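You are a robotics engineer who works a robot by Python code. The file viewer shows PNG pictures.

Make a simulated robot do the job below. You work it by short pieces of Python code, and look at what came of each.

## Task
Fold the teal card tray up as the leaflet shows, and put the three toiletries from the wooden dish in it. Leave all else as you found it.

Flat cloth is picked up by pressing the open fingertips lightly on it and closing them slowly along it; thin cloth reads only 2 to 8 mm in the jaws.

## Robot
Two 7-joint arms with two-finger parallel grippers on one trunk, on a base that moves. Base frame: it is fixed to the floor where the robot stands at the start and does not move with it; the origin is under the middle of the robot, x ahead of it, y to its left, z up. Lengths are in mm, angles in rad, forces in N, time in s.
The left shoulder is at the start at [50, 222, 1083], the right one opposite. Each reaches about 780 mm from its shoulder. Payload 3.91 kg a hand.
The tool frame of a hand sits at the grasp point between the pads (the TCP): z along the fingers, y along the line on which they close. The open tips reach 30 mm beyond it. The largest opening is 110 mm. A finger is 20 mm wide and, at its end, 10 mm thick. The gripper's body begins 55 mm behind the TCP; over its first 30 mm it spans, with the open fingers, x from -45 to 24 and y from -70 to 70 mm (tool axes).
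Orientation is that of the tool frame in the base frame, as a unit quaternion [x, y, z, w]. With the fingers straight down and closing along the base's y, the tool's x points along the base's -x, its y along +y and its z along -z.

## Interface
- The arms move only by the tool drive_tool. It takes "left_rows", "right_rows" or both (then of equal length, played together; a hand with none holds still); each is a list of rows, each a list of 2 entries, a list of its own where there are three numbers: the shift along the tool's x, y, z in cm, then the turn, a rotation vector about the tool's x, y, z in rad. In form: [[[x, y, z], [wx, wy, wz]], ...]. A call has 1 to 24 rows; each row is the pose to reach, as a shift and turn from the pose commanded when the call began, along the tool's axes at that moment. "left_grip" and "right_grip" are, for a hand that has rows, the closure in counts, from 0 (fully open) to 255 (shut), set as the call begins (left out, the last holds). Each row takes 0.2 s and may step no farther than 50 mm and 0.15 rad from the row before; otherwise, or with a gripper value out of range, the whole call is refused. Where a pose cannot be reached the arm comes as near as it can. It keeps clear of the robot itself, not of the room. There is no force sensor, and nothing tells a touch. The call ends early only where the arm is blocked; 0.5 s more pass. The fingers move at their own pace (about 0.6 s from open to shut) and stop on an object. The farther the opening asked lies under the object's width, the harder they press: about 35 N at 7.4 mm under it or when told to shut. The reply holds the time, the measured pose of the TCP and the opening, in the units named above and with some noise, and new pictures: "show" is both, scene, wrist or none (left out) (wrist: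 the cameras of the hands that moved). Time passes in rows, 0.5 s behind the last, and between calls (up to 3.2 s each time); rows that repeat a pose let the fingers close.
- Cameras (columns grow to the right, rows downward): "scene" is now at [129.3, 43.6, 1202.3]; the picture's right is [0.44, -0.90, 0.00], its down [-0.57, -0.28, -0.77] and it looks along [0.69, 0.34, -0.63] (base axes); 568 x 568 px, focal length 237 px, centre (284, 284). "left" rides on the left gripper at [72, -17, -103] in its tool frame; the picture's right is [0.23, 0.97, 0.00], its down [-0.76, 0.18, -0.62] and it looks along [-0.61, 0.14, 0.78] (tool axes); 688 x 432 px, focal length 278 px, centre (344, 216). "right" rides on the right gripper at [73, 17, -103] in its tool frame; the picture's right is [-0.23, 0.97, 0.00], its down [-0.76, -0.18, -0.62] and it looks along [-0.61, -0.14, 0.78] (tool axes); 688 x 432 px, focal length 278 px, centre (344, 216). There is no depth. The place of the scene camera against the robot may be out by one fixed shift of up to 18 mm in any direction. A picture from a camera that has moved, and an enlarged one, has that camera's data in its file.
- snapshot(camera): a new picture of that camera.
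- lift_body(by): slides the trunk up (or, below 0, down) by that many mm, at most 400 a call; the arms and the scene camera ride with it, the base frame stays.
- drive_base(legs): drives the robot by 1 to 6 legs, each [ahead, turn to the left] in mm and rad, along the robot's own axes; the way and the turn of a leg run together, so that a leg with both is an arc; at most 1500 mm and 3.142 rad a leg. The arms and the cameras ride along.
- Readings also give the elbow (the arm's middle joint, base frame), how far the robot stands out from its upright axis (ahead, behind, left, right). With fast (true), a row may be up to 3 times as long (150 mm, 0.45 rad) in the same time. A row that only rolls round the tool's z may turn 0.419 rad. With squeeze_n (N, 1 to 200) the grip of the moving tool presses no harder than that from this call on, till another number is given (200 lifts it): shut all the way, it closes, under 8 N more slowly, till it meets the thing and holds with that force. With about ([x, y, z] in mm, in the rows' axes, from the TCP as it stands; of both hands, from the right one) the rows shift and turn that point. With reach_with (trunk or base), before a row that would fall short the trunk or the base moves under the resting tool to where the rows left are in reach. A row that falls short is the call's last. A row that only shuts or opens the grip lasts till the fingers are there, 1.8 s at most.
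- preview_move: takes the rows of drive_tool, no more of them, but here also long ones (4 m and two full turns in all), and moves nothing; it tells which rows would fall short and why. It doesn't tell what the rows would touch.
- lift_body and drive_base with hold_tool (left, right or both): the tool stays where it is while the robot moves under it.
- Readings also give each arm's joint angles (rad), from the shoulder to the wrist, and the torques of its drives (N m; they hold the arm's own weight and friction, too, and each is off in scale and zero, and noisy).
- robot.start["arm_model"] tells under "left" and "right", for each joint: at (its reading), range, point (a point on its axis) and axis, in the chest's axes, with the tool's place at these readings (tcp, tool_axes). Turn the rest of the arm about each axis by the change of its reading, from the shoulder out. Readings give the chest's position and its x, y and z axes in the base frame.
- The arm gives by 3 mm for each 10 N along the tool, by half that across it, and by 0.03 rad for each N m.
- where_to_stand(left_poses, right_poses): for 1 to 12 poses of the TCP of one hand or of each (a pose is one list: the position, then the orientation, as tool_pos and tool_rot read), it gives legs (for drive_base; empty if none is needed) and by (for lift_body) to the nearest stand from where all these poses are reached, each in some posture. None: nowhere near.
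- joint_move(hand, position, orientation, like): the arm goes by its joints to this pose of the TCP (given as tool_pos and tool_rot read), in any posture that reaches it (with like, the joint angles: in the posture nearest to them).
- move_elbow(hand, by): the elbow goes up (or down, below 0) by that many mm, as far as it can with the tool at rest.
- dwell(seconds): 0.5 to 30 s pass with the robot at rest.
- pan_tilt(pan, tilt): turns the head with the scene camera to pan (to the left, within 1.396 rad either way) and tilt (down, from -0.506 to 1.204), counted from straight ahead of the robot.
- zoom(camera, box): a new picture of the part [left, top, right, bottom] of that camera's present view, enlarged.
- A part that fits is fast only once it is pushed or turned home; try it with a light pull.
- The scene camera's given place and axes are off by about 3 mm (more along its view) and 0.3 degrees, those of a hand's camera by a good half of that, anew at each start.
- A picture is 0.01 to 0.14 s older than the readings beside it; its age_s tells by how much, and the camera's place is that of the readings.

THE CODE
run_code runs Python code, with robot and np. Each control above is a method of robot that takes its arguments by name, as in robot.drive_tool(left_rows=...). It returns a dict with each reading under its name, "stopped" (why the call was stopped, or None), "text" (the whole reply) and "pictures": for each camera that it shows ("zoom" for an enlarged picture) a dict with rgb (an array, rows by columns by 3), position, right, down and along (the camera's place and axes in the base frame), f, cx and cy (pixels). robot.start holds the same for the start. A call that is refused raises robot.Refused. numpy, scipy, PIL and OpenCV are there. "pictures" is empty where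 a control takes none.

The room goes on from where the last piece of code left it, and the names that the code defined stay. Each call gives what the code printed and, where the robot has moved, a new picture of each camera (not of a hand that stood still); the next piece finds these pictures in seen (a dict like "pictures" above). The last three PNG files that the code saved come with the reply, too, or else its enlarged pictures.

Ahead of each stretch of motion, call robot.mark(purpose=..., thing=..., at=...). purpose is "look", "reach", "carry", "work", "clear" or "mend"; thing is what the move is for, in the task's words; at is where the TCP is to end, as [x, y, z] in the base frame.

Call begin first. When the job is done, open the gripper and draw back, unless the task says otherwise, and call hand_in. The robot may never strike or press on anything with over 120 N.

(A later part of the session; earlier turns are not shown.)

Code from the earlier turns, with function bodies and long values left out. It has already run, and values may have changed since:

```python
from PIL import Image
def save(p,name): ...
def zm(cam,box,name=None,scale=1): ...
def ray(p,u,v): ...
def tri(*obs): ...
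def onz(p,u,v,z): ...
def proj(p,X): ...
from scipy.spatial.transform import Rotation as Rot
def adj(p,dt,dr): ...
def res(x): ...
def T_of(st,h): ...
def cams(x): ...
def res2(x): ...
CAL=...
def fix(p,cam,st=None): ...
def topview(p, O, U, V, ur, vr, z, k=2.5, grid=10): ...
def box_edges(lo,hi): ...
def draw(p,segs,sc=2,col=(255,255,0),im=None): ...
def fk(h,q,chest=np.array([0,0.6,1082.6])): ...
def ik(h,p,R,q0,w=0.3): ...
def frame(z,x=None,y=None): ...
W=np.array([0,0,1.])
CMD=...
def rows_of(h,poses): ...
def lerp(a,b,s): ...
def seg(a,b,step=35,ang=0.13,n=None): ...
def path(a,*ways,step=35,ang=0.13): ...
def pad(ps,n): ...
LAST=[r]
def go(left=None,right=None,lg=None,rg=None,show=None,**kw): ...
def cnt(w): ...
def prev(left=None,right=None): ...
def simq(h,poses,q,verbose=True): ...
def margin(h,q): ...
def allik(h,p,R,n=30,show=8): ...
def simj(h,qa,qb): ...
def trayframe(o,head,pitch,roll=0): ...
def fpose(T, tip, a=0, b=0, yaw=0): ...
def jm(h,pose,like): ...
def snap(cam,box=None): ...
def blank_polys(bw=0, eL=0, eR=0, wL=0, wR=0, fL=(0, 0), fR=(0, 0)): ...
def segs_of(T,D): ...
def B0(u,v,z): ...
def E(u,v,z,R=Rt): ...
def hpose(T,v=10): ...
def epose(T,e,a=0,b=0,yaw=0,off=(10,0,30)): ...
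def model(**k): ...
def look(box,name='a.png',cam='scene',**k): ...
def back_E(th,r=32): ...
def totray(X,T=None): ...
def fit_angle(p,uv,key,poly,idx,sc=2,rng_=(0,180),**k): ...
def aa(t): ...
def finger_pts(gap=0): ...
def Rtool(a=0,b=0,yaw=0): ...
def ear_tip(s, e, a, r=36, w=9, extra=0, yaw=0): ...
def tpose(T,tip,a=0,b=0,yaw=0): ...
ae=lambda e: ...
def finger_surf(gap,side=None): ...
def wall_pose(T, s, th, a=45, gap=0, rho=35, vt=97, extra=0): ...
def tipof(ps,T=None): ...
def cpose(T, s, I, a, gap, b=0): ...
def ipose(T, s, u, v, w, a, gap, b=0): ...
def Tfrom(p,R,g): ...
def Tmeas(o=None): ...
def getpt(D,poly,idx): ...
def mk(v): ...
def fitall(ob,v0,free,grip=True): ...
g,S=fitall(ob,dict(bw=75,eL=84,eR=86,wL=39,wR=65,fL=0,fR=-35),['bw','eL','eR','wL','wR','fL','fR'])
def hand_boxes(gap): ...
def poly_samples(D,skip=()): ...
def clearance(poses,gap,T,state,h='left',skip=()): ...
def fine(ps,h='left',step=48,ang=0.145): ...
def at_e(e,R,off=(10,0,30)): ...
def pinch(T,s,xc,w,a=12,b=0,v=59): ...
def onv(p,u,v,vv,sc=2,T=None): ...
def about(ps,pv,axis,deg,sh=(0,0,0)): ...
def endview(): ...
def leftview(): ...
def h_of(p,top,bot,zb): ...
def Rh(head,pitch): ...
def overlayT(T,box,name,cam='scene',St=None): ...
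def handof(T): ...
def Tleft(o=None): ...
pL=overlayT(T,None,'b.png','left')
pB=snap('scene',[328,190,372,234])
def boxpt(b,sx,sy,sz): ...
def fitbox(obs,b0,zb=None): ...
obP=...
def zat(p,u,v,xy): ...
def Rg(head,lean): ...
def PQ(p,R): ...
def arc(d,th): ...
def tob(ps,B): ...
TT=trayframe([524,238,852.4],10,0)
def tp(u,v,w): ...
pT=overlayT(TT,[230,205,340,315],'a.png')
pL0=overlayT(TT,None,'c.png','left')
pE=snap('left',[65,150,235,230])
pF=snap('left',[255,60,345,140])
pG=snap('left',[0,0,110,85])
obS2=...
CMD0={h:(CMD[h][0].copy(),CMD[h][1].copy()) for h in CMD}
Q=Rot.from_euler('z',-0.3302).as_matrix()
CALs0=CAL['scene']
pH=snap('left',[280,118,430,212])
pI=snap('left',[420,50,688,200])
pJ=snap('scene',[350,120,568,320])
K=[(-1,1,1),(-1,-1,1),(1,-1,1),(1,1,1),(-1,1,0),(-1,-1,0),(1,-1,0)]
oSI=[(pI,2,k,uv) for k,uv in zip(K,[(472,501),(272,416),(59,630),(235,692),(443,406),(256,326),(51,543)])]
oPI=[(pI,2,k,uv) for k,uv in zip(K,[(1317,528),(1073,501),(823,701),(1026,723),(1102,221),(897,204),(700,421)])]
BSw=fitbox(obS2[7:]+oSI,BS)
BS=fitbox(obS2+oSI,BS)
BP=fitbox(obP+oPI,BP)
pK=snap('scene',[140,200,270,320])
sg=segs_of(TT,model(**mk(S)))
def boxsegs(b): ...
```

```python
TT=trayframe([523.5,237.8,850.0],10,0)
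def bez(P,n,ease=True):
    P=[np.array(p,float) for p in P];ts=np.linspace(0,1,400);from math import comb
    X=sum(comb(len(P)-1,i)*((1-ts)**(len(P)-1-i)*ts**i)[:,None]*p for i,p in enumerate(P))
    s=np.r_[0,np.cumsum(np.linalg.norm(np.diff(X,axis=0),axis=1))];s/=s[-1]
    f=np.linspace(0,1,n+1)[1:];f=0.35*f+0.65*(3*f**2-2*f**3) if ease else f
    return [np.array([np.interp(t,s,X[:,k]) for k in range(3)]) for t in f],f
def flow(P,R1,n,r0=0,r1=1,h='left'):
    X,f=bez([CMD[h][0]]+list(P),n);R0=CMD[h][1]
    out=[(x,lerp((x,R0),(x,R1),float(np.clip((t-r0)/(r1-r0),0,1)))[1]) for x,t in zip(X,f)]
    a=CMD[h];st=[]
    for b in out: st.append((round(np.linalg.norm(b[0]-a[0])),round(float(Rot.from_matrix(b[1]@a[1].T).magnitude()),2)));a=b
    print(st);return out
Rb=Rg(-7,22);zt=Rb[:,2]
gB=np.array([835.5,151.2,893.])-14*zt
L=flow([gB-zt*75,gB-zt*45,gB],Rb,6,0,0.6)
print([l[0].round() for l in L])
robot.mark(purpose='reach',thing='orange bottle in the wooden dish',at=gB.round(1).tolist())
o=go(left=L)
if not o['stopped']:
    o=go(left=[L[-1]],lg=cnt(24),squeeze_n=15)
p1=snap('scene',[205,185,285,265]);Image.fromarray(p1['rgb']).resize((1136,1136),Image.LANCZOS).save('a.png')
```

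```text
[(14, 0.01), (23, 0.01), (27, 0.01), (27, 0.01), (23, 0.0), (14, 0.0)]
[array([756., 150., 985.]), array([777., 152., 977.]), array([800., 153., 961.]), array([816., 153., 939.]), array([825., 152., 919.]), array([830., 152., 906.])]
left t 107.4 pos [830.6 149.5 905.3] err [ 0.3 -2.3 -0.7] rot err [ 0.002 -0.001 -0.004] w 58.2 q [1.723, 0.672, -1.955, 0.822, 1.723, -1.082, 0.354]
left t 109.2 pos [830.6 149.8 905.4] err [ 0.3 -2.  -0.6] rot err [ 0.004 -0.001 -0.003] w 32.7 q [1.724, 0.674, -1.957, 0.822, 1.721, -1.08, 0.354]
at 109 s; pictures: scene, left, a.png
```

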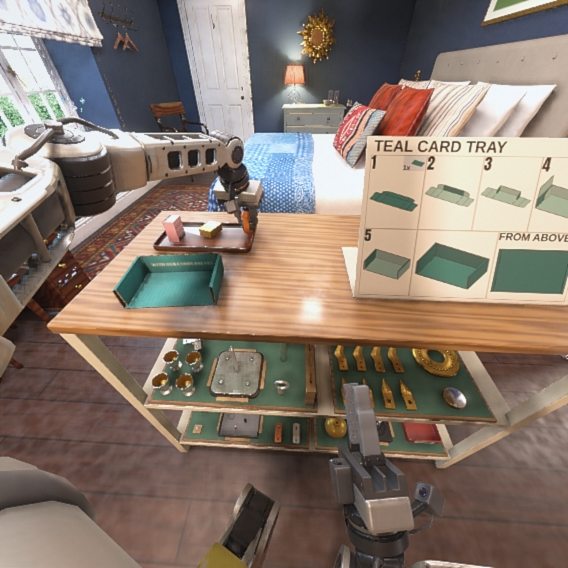

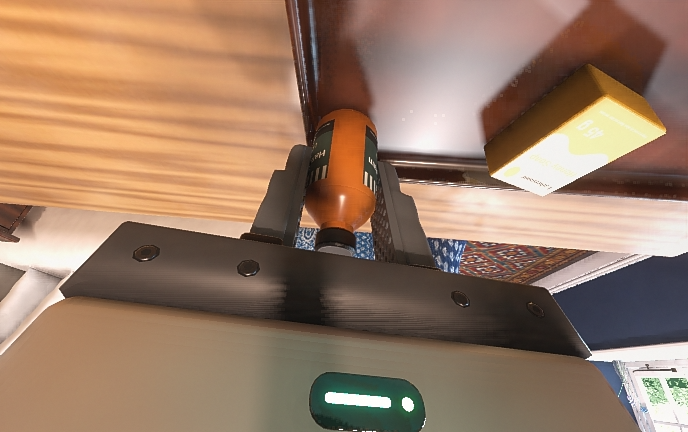

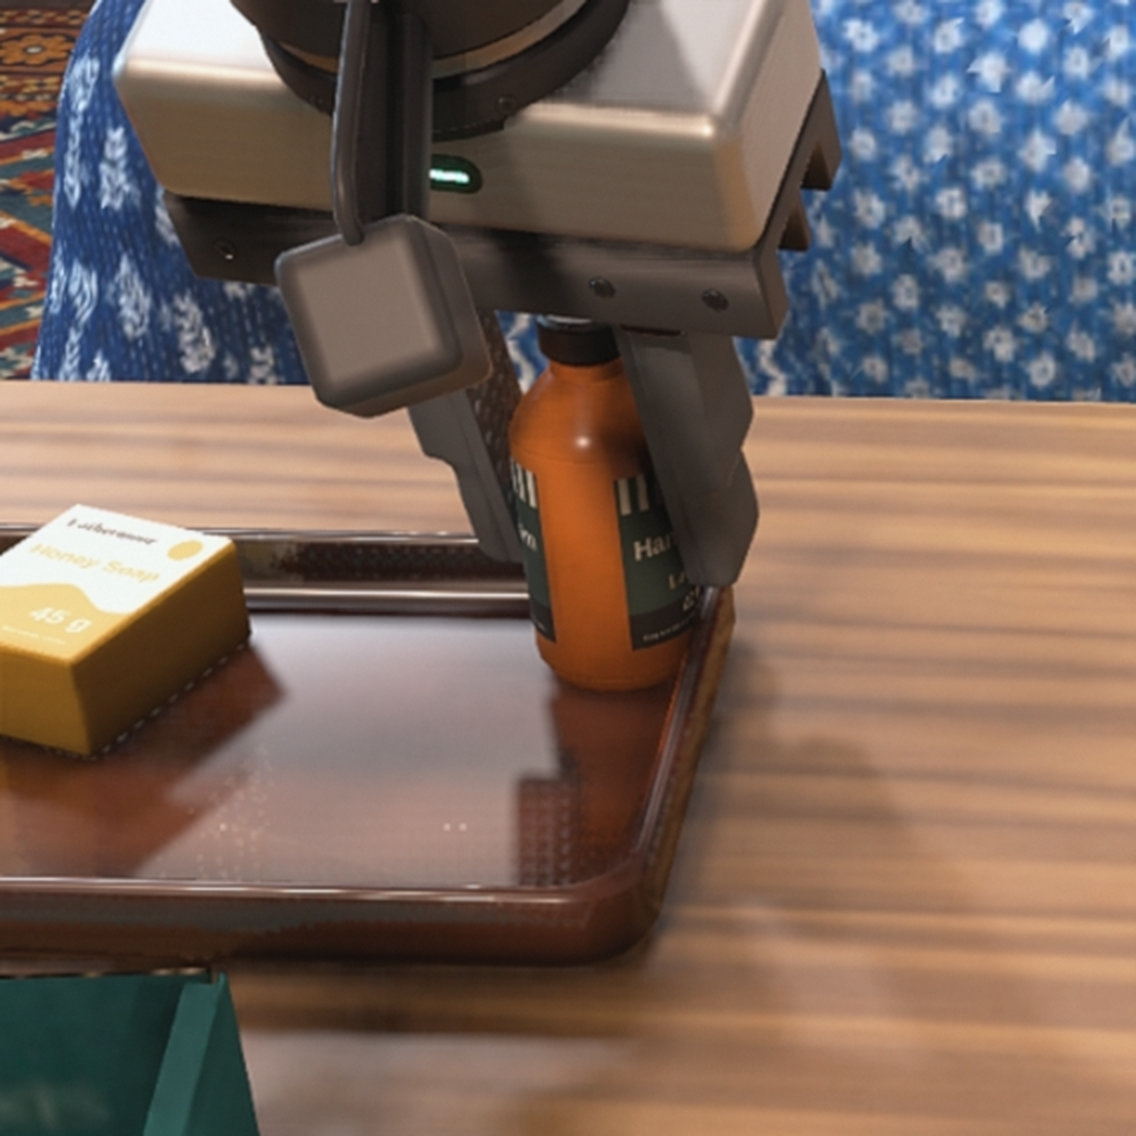

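```python
pm,Rm=T_of(LAST[0],'left')
def carry(base,ytool,dest,head,half,n=11,hgt=100):
    pm,Rm=T_of(LAST[0],'left');c=CMD['left']
    off=Rm.T@(np.array(base)-pm);off[1]=0
    Qz=Rot.from_euler('z',np.radians(head)).as_matrix()
    R1=Qz@c[1];pe=np.array(dest)-R1@off
    L=flow([c[0]+[0,0,hgt],pe+[0,0,hgt+12],pe],R1,n,0.12,0.8)
    print([tuple((TT[1].T@(p+R@off-TT[0])).round().astype(int).tolist()) for p,R in L])
    return L
L=carry([835.5,151,852.4],0,tp(44,76,0),17,17,n=12,hgt=100)
prev(left=L)
```

```text
[(13, 0.0), (20, 0.0), (26, 0.03), (30, 0.04), (33, 0.05), (35, 0.05), (35, 0.05), (33, 0.05), (30, 0.04), (26, 0.0), (20, 0.0), (13, 0.0)]
[(139, 290, 16), (136, 283, 35), (128, 267, 54), (118, 243, 69), (105, 214, 78), (91, 182, 81), (77, 151, 78), (64, 122, 68), (54, 98, 53), (47, 83, 32), (44, 77, 13), (44, 76, 0)]
every row is in reach
at 109 s; pictures: scene
```

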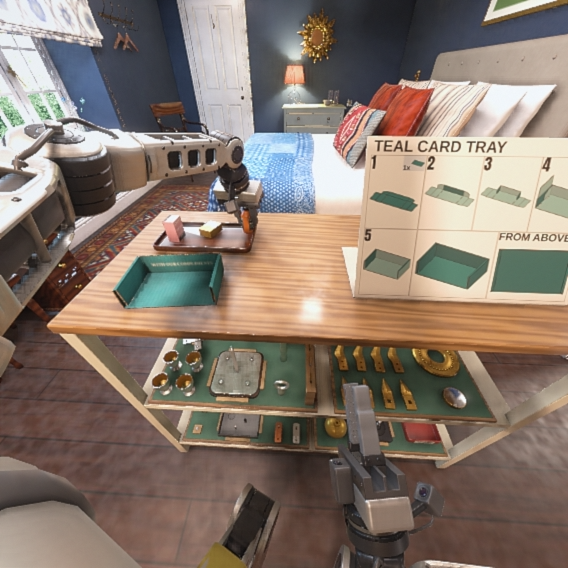

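```python
def carry(base,dest,head,half,n=12,h0=90,h1=150):
    pm,Rm=T_of(LAST[0],'left');c=CMD['left']
    off=Rm.T@(np.array(base)-pm);off[1]=0
    Qz=Rot.from_euler('z',np.radians(head)).as_matrix()
    R1=Qz@c[1];pe=np.array(dest)-R1@off;bk=-TT[1][:,1]
    L=flow([c[0]+[0,0,h0],pe+[0,0,h1]+bk*-10,pe+[0,0,70]+bk*8,pe],R1,n,0.12,0.8)
    L=L[:-1]+[lerp(L[-2],L[-1],0.72),L[-1]]
    Xs=np.array([TT[1].T@(p+R@off-TT[0]) for p,R in [c]+L]);print(Xs.round().astype(int).tolist())
    D=np.concatenate([np.linspace(a,b,20) for a,b in zip(Xs[:-1],Xs[1:])])
    m=(D[:,1]+half>109)&(D[:,1]-half<117);cl=D[m,2].min()-47;print('clear of back wall',cl.round(1))
    return L,cl
L,cl=carry([835.5,151,852.4],tp(44,76,0.3),17,17)
assert cl>14
robot.mark(purpose='carry',thing='orange bottle into the card tray',at=L[-1][0].round(1).tolist())
o=go(left=L)
p1=snap('scene',[150,230,240,320]);Image.fromarray(np.clip(p1['rgb']*1.3,0,255).astype('u1')).resize((1136,1136),Image.LANCZOS).save('a.png')
pL=overlayT(TT,None,'b.png','left')
```

```text
[(14, 0.0), (22, 0.0), (28, 0.03), (33, 0.04), (36, 0.05), (38, 0.05), (38, 0.05), (36, 0.05), (33, 0.04), (28, 0.0), (22, 0.0), (14, 0.0)]
[[139, 292, 3], [138, 290, 17], [134, 281, 37], [126, 263, 57], [114, 237, 75], [101, 207, 89], [86, 173, 96], [71, 138, 97], [57, 106, 86], [48, 84, 64], [45, 76, 37], [44, 75, 15], [44, 76, 4], [44, 76, 0]]
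clear of back wall 24.9
left t 112.2 pos [600.8 206.  903.2] err [-0.6 -0.9 -0.1] rot err [-0.001  0.002 -0.003] w 32.7 q [2.103, 1.374, -2.169, 2.107, 1.253, -1.33, 1.267]
at 112 s; pictures: scene, left, a.png, b.png
```

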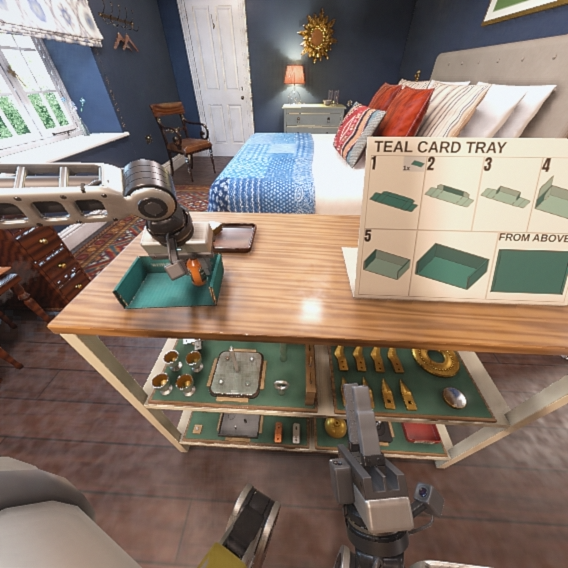

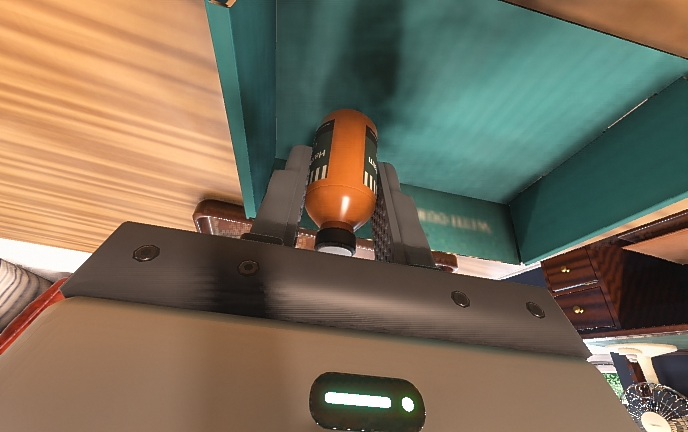

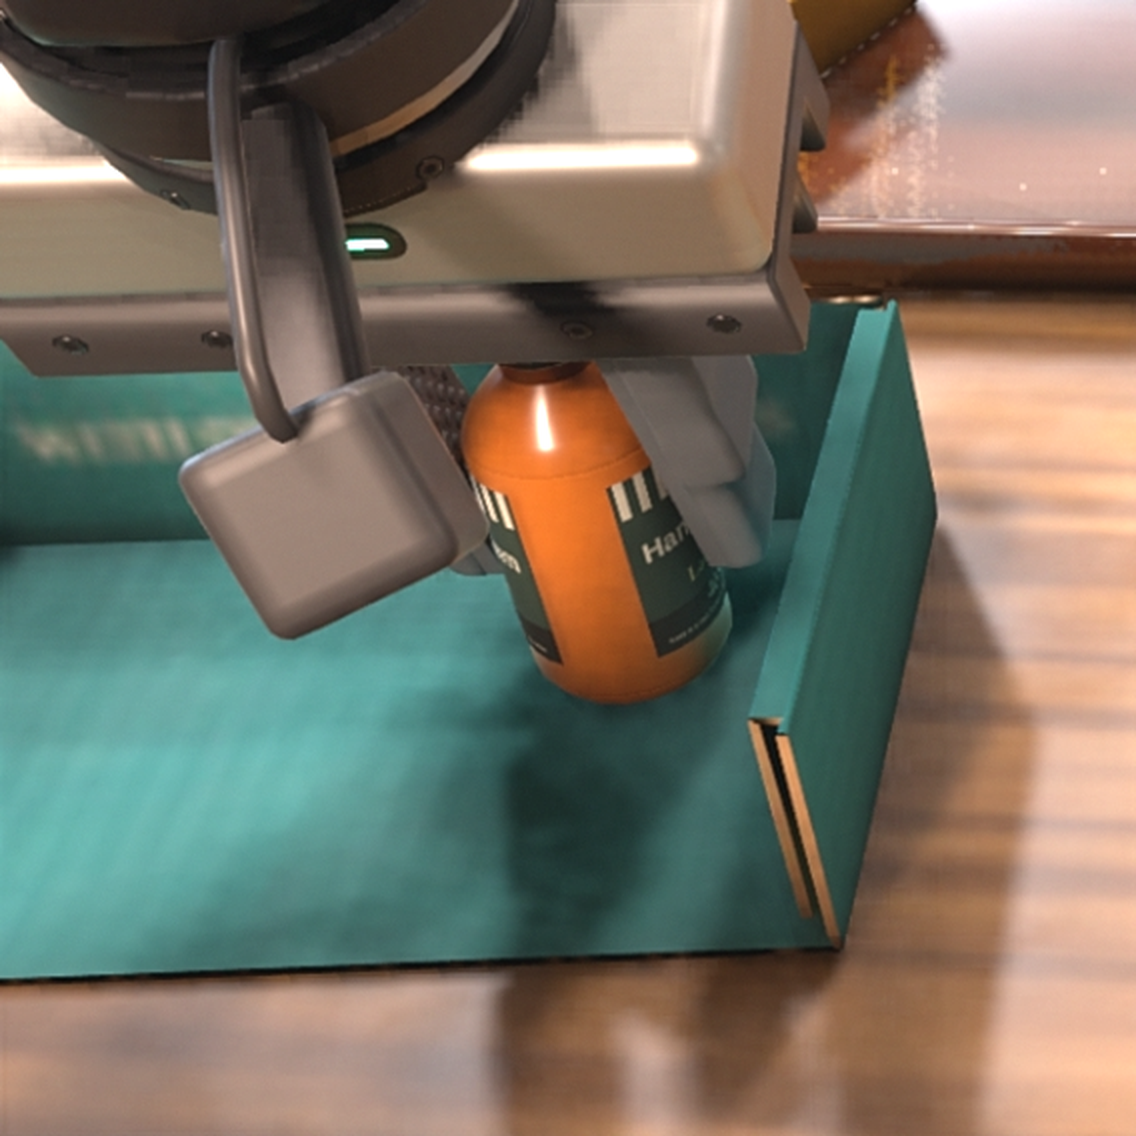

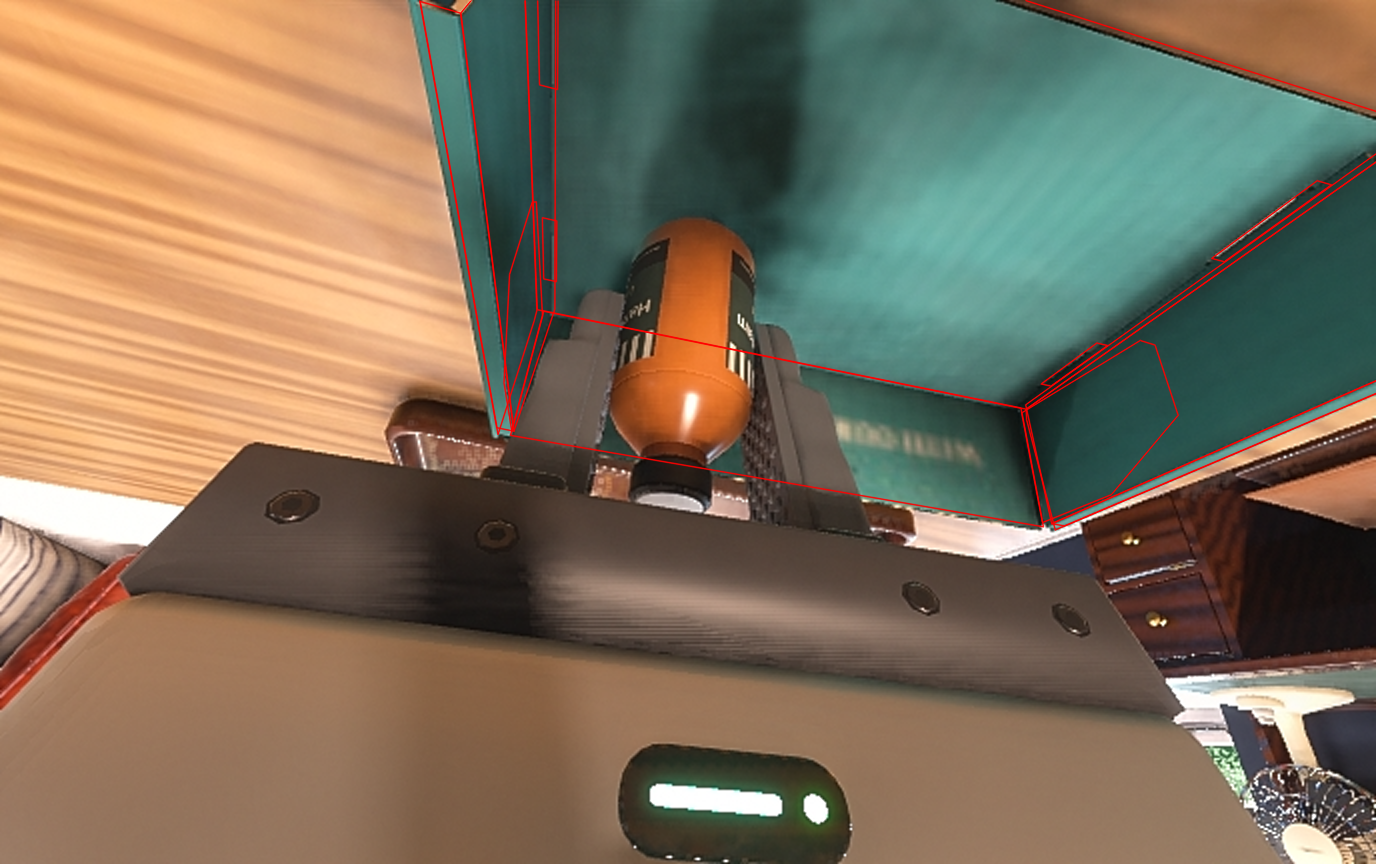

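```python
c=CMD['left'];zt=c[1][:,2];d=(c[0]-W*0.6,c[1])
up=[d,d,(c[0]+W*14,c[1]),(c[0]+W*42+TT[1][:,1]*3,c[1]),(c[0]+W*68+TT[1][:,1]*12,c[1])]
robot.mark(purpose='clear',thing='orange bottle',at=up[-1][0].round(1).tolist())
o=go(left=up,lg=cnt(46))
assert not o['stopped']
Rs=Rg(np.degrees(BS[3]),22);zt=Rs[:,2]
gS=np.array([BS[0],BS[1]+1.2,866.])-23.7*zt
pre=gS-zt*32
c=CMD['left']
L=flow([c[0]+[60,15,25],pre-zt*55,pre],Rs,8,0.1,0.85)
print([l[0].round() for l in L])
robot.mark(purpose='reach',thing='yellow soap box in the wooden dish',at=gS.round(1).tolist())
o=go(left=L,lg=cnt(64))
pL=snap('left');Image.fromarray(draw(pL,boxsegs(BS)+boxsegs(BP),col=(255,0,0))).save('b.png')
p1=snap('scene',[110,200,260,320]);Image.fromarray(np.clip(p1['rgb']*1.2,0,255).astype('u1')).resize((1136,1136),Image.LANCZOS).save('a.png')
```

```text
left t 113.9 pos [611.  207.8 972.6] err [-2.2 -1.1  1.3] rot err [ 0.002 -0.006 -0.005] w 46.0 q [2.196, 1.344, -2.04, 2.042, 1.395, -1.484, 1.176]
[(15, 0.0), (25, 0.06), (31, 0.09), (35, 0.1), (35, 0.1), (31, 0.09), (25, 0.02), (15, 0.0)]
[array([627., 213., 976.]), array([651., 220., 980.]), array([680., 230., 980.]), array([713., 241., 975.]), array([744., 252., 964.]), array([770., 260., 948.]), array([787., 263., 931.]), array([794., 262., 918.])]
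left t 116.0 pos [794.8 261.2 918.1] err [ 0.6 -1.1  0.5] rot err [ 0.003 -0.001 -0.002] w 64.4 q [1.834, 1.007, -1.997, 1.037, 1.782, -1.087, 0.021]
at 116 s; pictures: scene, left, b.png, a.png
```

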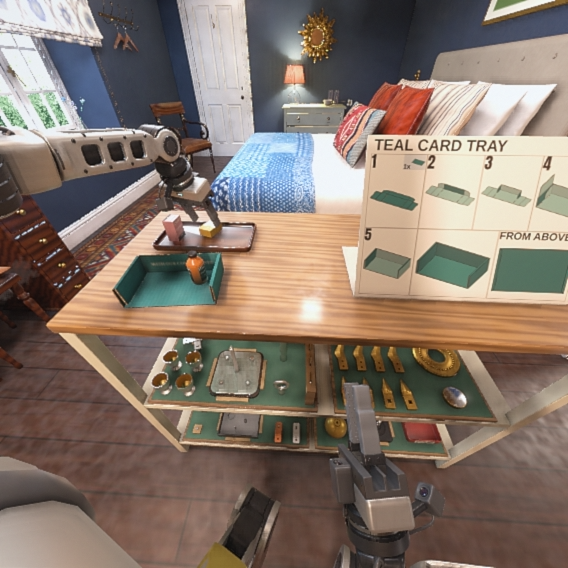

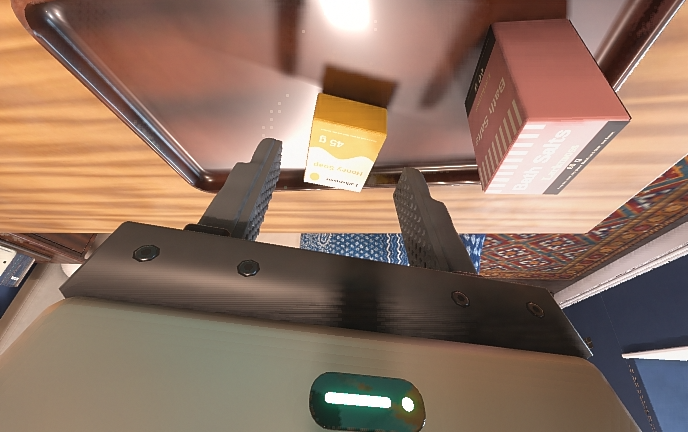

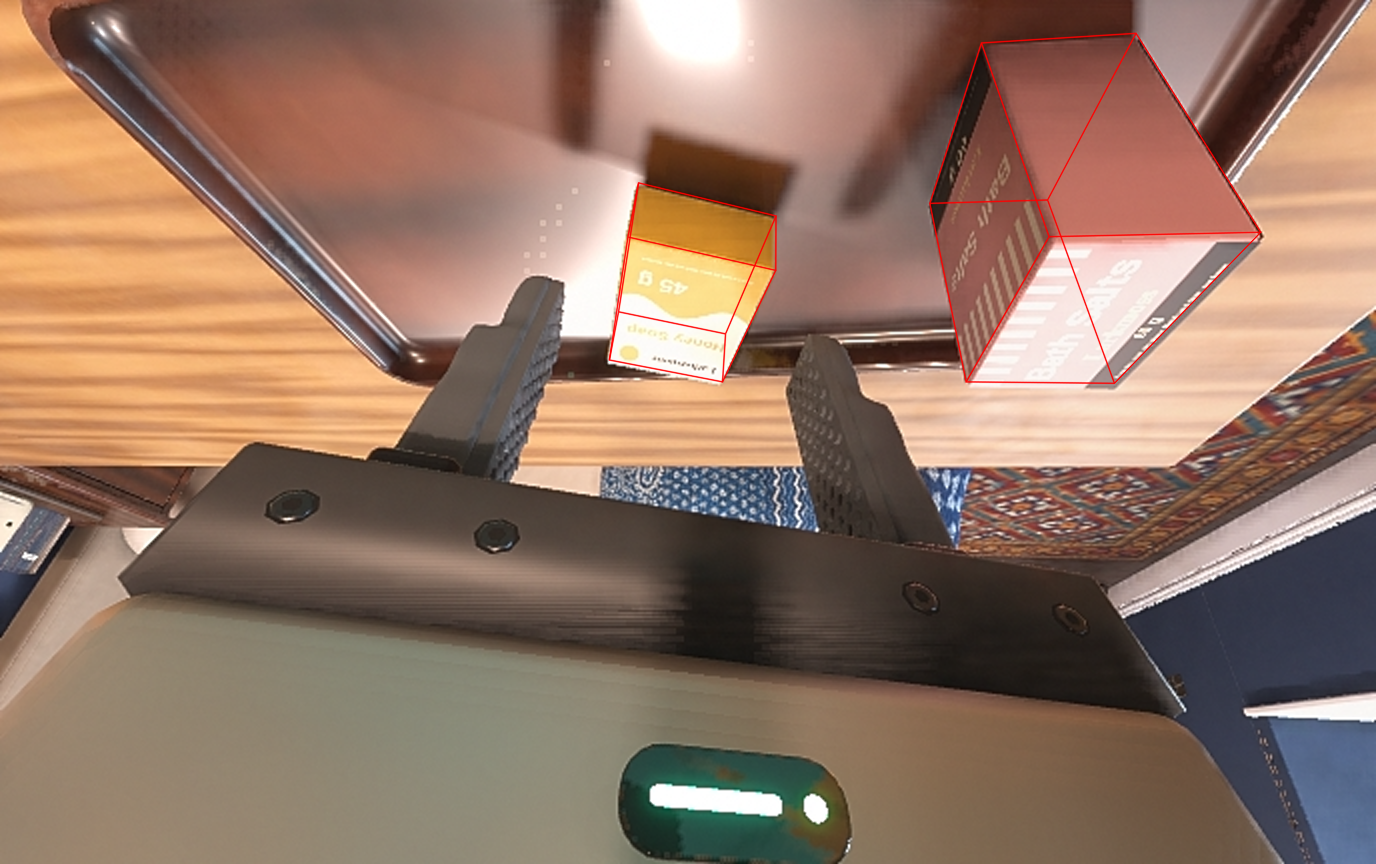

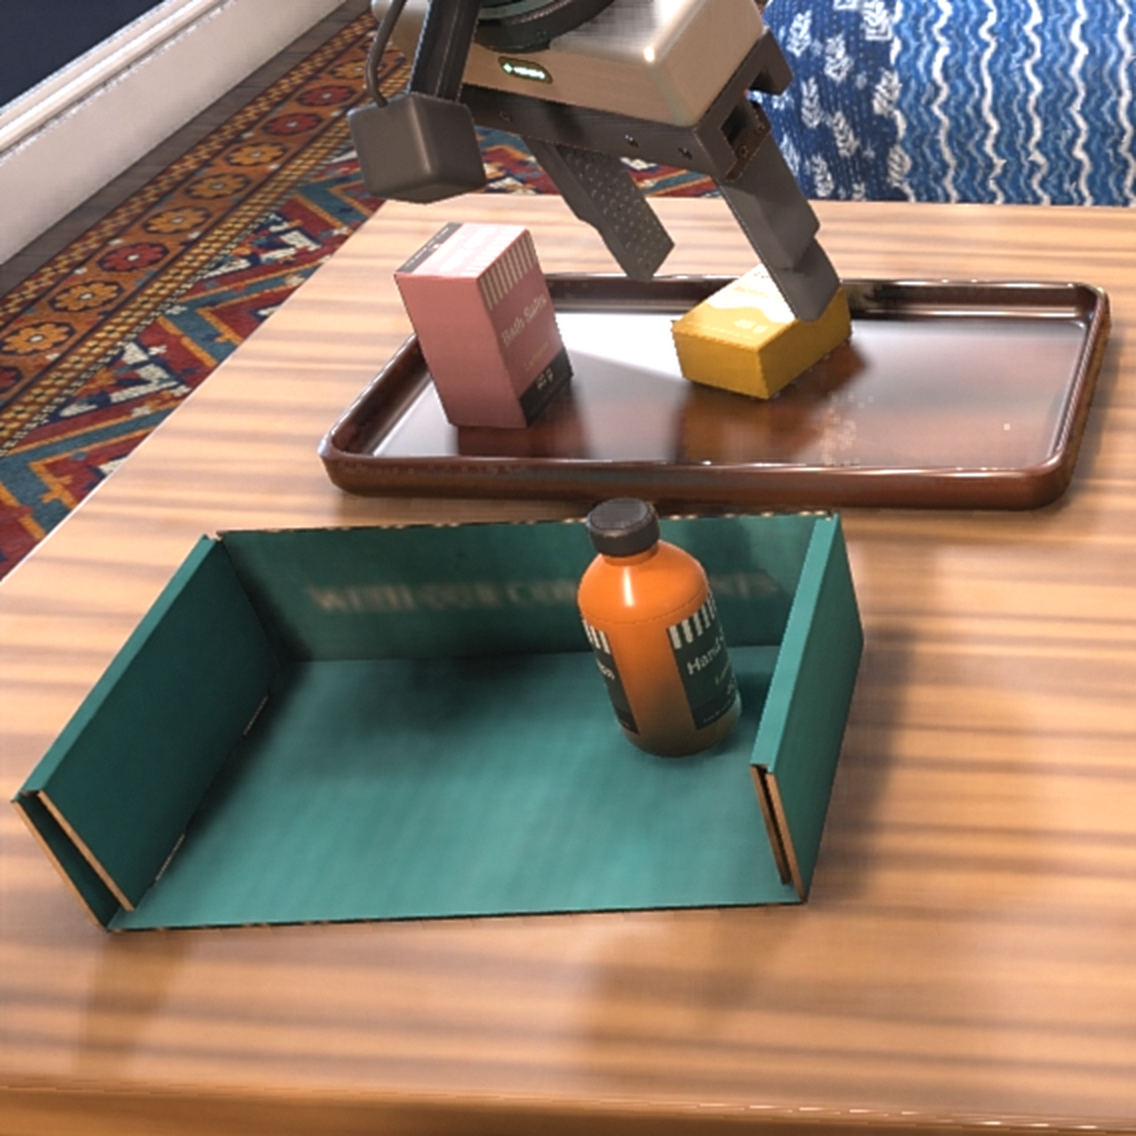

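```python
c=CMD['left']
L=[lerp(c,(gS,Rs),f) for f in (0.45,0.85,1)]
o=go(left=L)
assert not o['stopped']
o=go(left=[L[-1]],lg=cnt(30),squeeze_n=14)
th=np.linspace(0,2*np.pi,24,endpoint=False)
botpts=np.array([tp(44.5+r*np.cos(t),76+r*np.sin(t),z) for z,r in [(z,17) for z in range(0,53,4)]+[(56,14),(61,10),(66,9.5),(71,9.5),(75,9.5),(75,4)] for t in th])
def boxpts(b): return np.array([boxpt(b,x,y,z) for x in np.linspace(-1,1,9) for y in np.linspace(-1,1,9) for z in np.linspace(0,1,12)])
traypts=np.concatenate([TT[0]+X@TT[1].T for X in poly_samples(model(**mk(S)),()).values()]);traypts=traypts[traypts[:,2]>854]
def clr(L,gap,obst,extra=[]):
    out={}
    for k,X in obst.items():
        a=CMD['left'];row=[]
        for b in L:
            best=1e9
            for s in(0.25,0.5,0.75,1):
                p,R=lerp(a,b,s);Y=(X-p)@R
                for lo,hi in list(hand_boxes(gap))+extra:
                    best=min(best,np.linalg.norm(np.maximum(0,np.maximum(np.array(lo)-Y,Y-np.array(hi))),axis=1).min())
            row.append(int(round(best)));a=b
        print(k,row)
L,cl=carry(BS[:3],tp(-6,46,0.0),27.2,28,n=12,h0=110,h1=160)
clr(L,40,{'bottle':botpts,'pink':boxpts(BP),'tray':traypts})
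```

```text
left t 117.1 pos [805.1 256.7 887.6] err [-0.6 -2.1 -0.4] rot err [ 0.003 -0.001  0.001] w 64.4 q [1.759, 0.948, -2.026, 0.946, 1.843, -1.011, -0.023]
left t 118.9 pos [805.2 256.8 887.7] err [-0.5 -2.  -0.3] rot err [ 0.003 -0.001  0.   ] w 39.6 q [1.759, 0.949, -2.025, 0.946, 1.843, -1.011, -0.023]
[(15, 0.0), (24, 0.0), (30, 0.05), (35, 0.07), (39, 0.07), (40, 0.08), (40, 0.08), (39, 0.07), (35, 0.06), (30, 0.0), (24, 0.0), (15, 0.0)]
[[33, 290, 3], [32, 288, 18], [31, 279, 40], [28, 260, 63], [23, 231, 83], [17, 196, 98], [11, 157, 106], [5, 117, 105], [-1, 81, 92], [-4, 57, 68], [-6, 46, 39], [-6, 45, 15], [-6, 46, 4], [-6, 46, 0]]
clear of back wall 45.1
bottle [78, 81, 85, 91, 99, 68, 40, 22, 11, 10, 10, 11, 10]
pink [23, 28, 33, 38, 47, 69, 97, 129, 156, 175, 182, 183, 182]
tray [60, 73, 90, 108, 87, 71, 63, 60, 56, 49, 44, 40, 36]
at 119 s; pictures: scene, left
```

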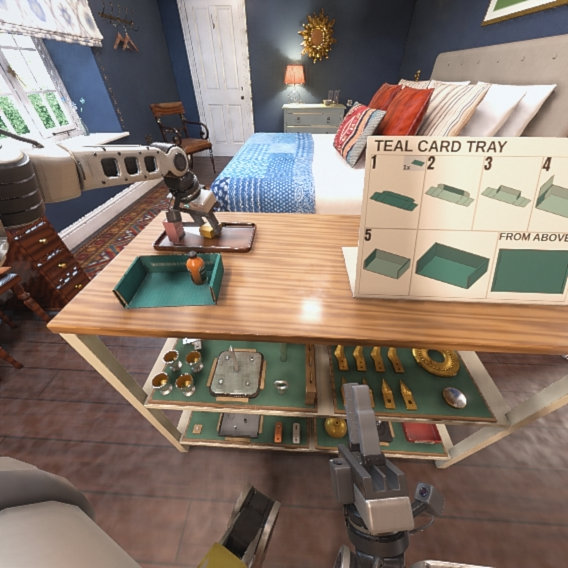

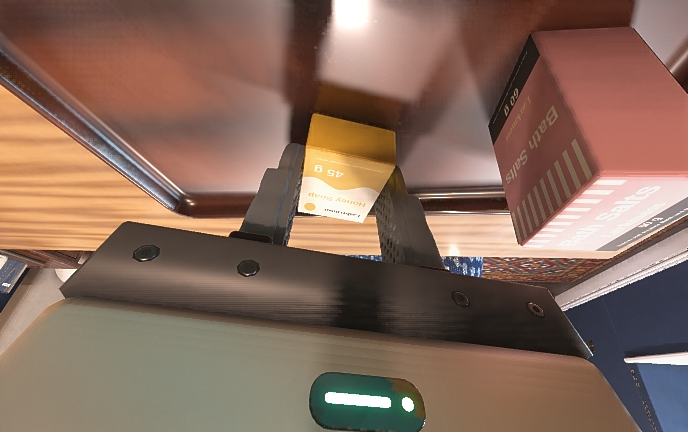

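```python
L,cl=carry(BS[:3],tp(-6.5,44,-0.2),27.2,28,n=12,h0=100,h1=150)
clr(L,40,{'bottle':botpts,'pink':boxpts(BP),'tray':traypts})
robot.mark(purpose='carry',thing='yellow soap box into the card tray',at=L[-1][0].round(1).tolist())
o=go(left=L)
p1=snap('scene',[130,230,230,330]);Image.fromarray(np.clip(p1['rgb']*1.3,0,255).astype('u1')).resize((1136,1136),Image.LANCZOS).save('a.png')
pL=overlayT(TT,None,'b.png','left')
```

```text
[(15, 0.0), (23, 0.0), (30, 0.05), (35, 0.07), (38, 0.07), (40, 0.08), (39, 0.08), (38, 0.07), (34, 0.06), (30, 0.0), (23, 0.0), (15, 0.0)]
[[33, 290, 3], [32, 288, 18], [31, 278, 39], [27, 258, 60], [23, 229, 78], [17, 194, 92], [11, 156, 99], [5, 117, 99], [-1, 81, 88], [-5, 55, 66], [-6, 44, 38], [-6, 43, 15], [-6, 44, 4], [-6, 44, 0]]
clear of back wall 41.6
bottle [78, 80, 83, 87, 94, 64, 35, 18, 11, 10, 12, 12, 12]
pink [23, 28, 32, 37, 45, 66, 94, 127, 156, 176, 184, 185, 184]
tray [60, 72, 87, 104, 81, 64, 57, 55, 54, 48, 44, 40, 36]
left t 121.8 pos [556.7 248.7 884.5] err [-0.  -1.6 -0.6] rot err [ 0.005 -0.001  0.   ] w 39.6 q [2.042, 1.641, -2.11, 2.262, 1.148, -1.386, 1.173]
at 122 s; pictures: scene, left, a.png, b.png
```

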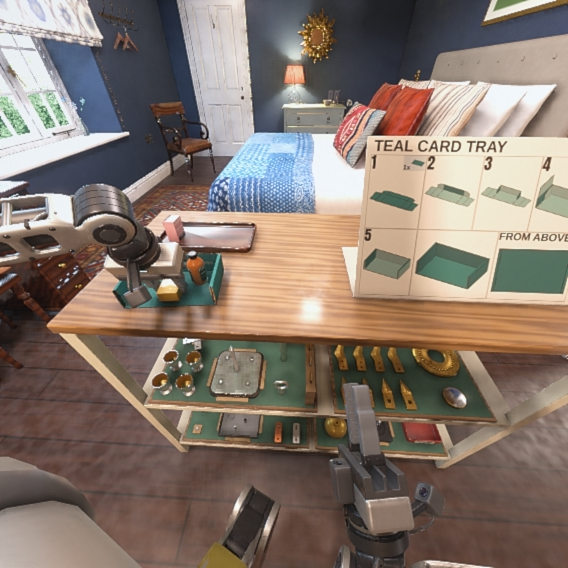

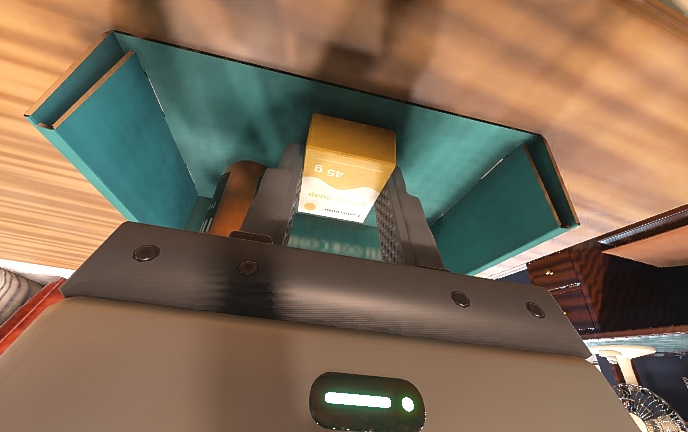

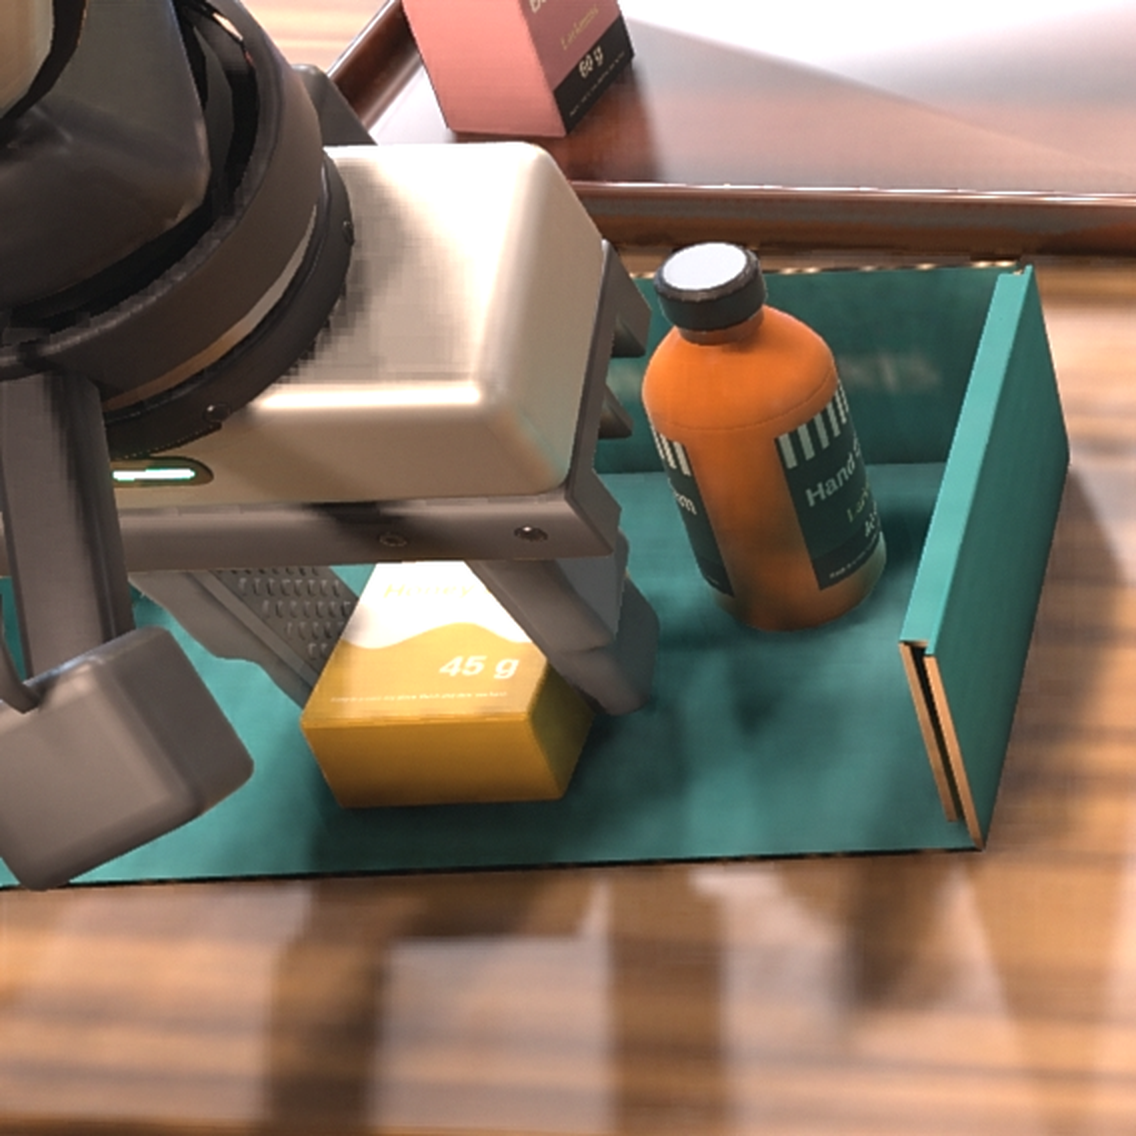

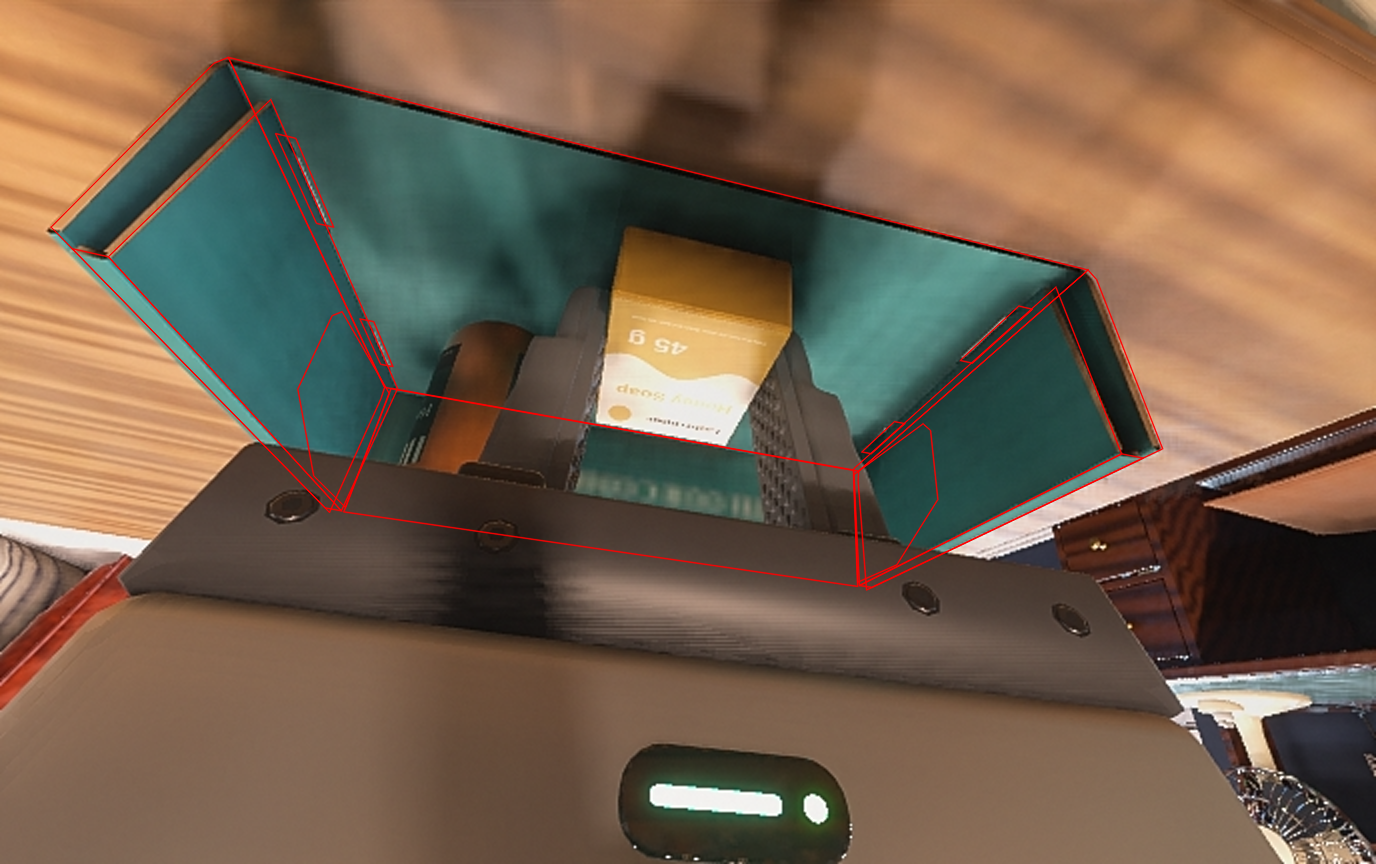

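```python
c=CMD['left']
Rp=Rg(np.degrees(BP[3]),22);zt=Rp[:,2]
gP=np.array([BP[0],BP[1]+1.5,852.3+42.5])-17*zt
up=[c,c,(c[0]+W*10,c[1]),(c[0]+W*32-TT[1][:,0]*2,c[1])]
CMD['left']=up[-1]
L2=flow([up[-1][0]+[0,8,75],gP-zt*130,gP-zt*45,gP],Rp,10,0.1,0.7)
CMD['left']=c
L=up+L2
print([l[0].round().tolist() for l in L])
clr(L,52,{'bottle':botpts,'pink':boxpts(BP),'tray':traypts})
```

```text
[(16, 0.0), (25, 0.01), (32, 0.03), (36, 0.03), (38, 0.04), (38, 0.04), (36, 0.02), (32, 0.0), (25, 0.0), (16, 0.0)]
[[557.0, 250.0, 885.0], [557.0, 250.0, 885.0], [557.0, 250.0, 895.0], [556.0, 252.0, 917.0], [559.0, 255.0, 932.0], [571.0, 263.0, 952.0], [593.0, 275.0, 971.0], [624.0, 290.0, 983.0], [658.0, 306.0, 988.0], [694.0, 320.0, 983.0], [725.0, 331.0, 968.0], [746.0, 337.0, 946.0], [759.0, 339.0, 925.0], [765.0, 339.0, 911.0]]
bottle [8, 8, 8, 9, 9, 13, 18, 31, 58, 89, 117, 110, 101, 96]
pink [184, 184, 184, 184, 181, 169, 147, 120, 91, 61, 33, 12, 10, 10]
tray [36, 36, 38, 37, 38, 38, 42, 50, 58, 71, 89, 101, 81, 67]
at 122 s; pictures: none, as the robot has not moved
```

```python
robot.mark(purpose='reach',thing='pink bath salts box in the wooden dish',at=gP.round(1).tolist())
o=go(left=L,lg=cnt(51))
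assert not o['stopped']
o=go(left=[L[-1]],lg=cnt(20),squeeze_n=14)
p1=snap('scene',[110,190,260,320]);Image.fromarray(np.clip(p1['rgb']*1.2,0,255).astype('u1')).resize((1136,1136),Image.LANCZOS).save('a.png')
pL=snap('left');Image.fromarray(draw(pL,boxsegs(BP),col=(255,0,0))).save('b.png')
BS2=np.array(list(tp(-5,44,0))+[np.radians(10),54,39.7,21.5])
L,cl=carry(BP[:3],tp(-49,77,0.0),9.5,20,n=11,h0=85,h1=140)
clr(L,30,{'bottle':botpts,'soap':boxpts(BS2),'tray':traypts})
```

```text
left t 125.4 pos [765.8 337.7 911.6] err [ 0.7 -1.6  1. ] rot err [ 0.003  0.002 -0.002] w 51.5 q [1.869, 1.19, -2.005, 1.162, 1.618, -1.107, 0.309]
left t 126.7 pos [765.8 337.9 911.5] err [ 0.7 -1.4  0.9] rot err [ 0.003  0.002 -0.002] w 30.2 q [1.869, 1.192, -2.005, 1.162, 1.618, -1.107, 0.309]
[(14, 0.0), (22, 0.0), (28, 0.02), (32, 0.03), (35, 0.03), (35, 0.03), (34, 0.03), (32, 0.03), (28, 0.0), (22, 0.0), (14, 0.0)]
[[-57, 261, 1], [-57, 259, 15], [-57, 251, 35], [-56, 233, 56], [-55, 207, 74], [-53, 175, 87], [-52, 140, 92], [-50, 107, 84], [-49, 84, 62], [-49, 76, 35], [-49, 76, 14], [-49, 77, 4], [-49, 77, 0]]
clear of back wall 19.5
bottle [98, 103, 111, 120, 116, 94, 74, 61, 52, 51, 48, 47]
soap [109, 121, 136, 151, 135, 117, 95, 69, 42, 20, 10, 7]
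tray [71, 85, 104, 103, 88, 77, 65, 44, 19, 11, 11, 10]
at 127 s; pictures: scene, left, a.png, b.png
```

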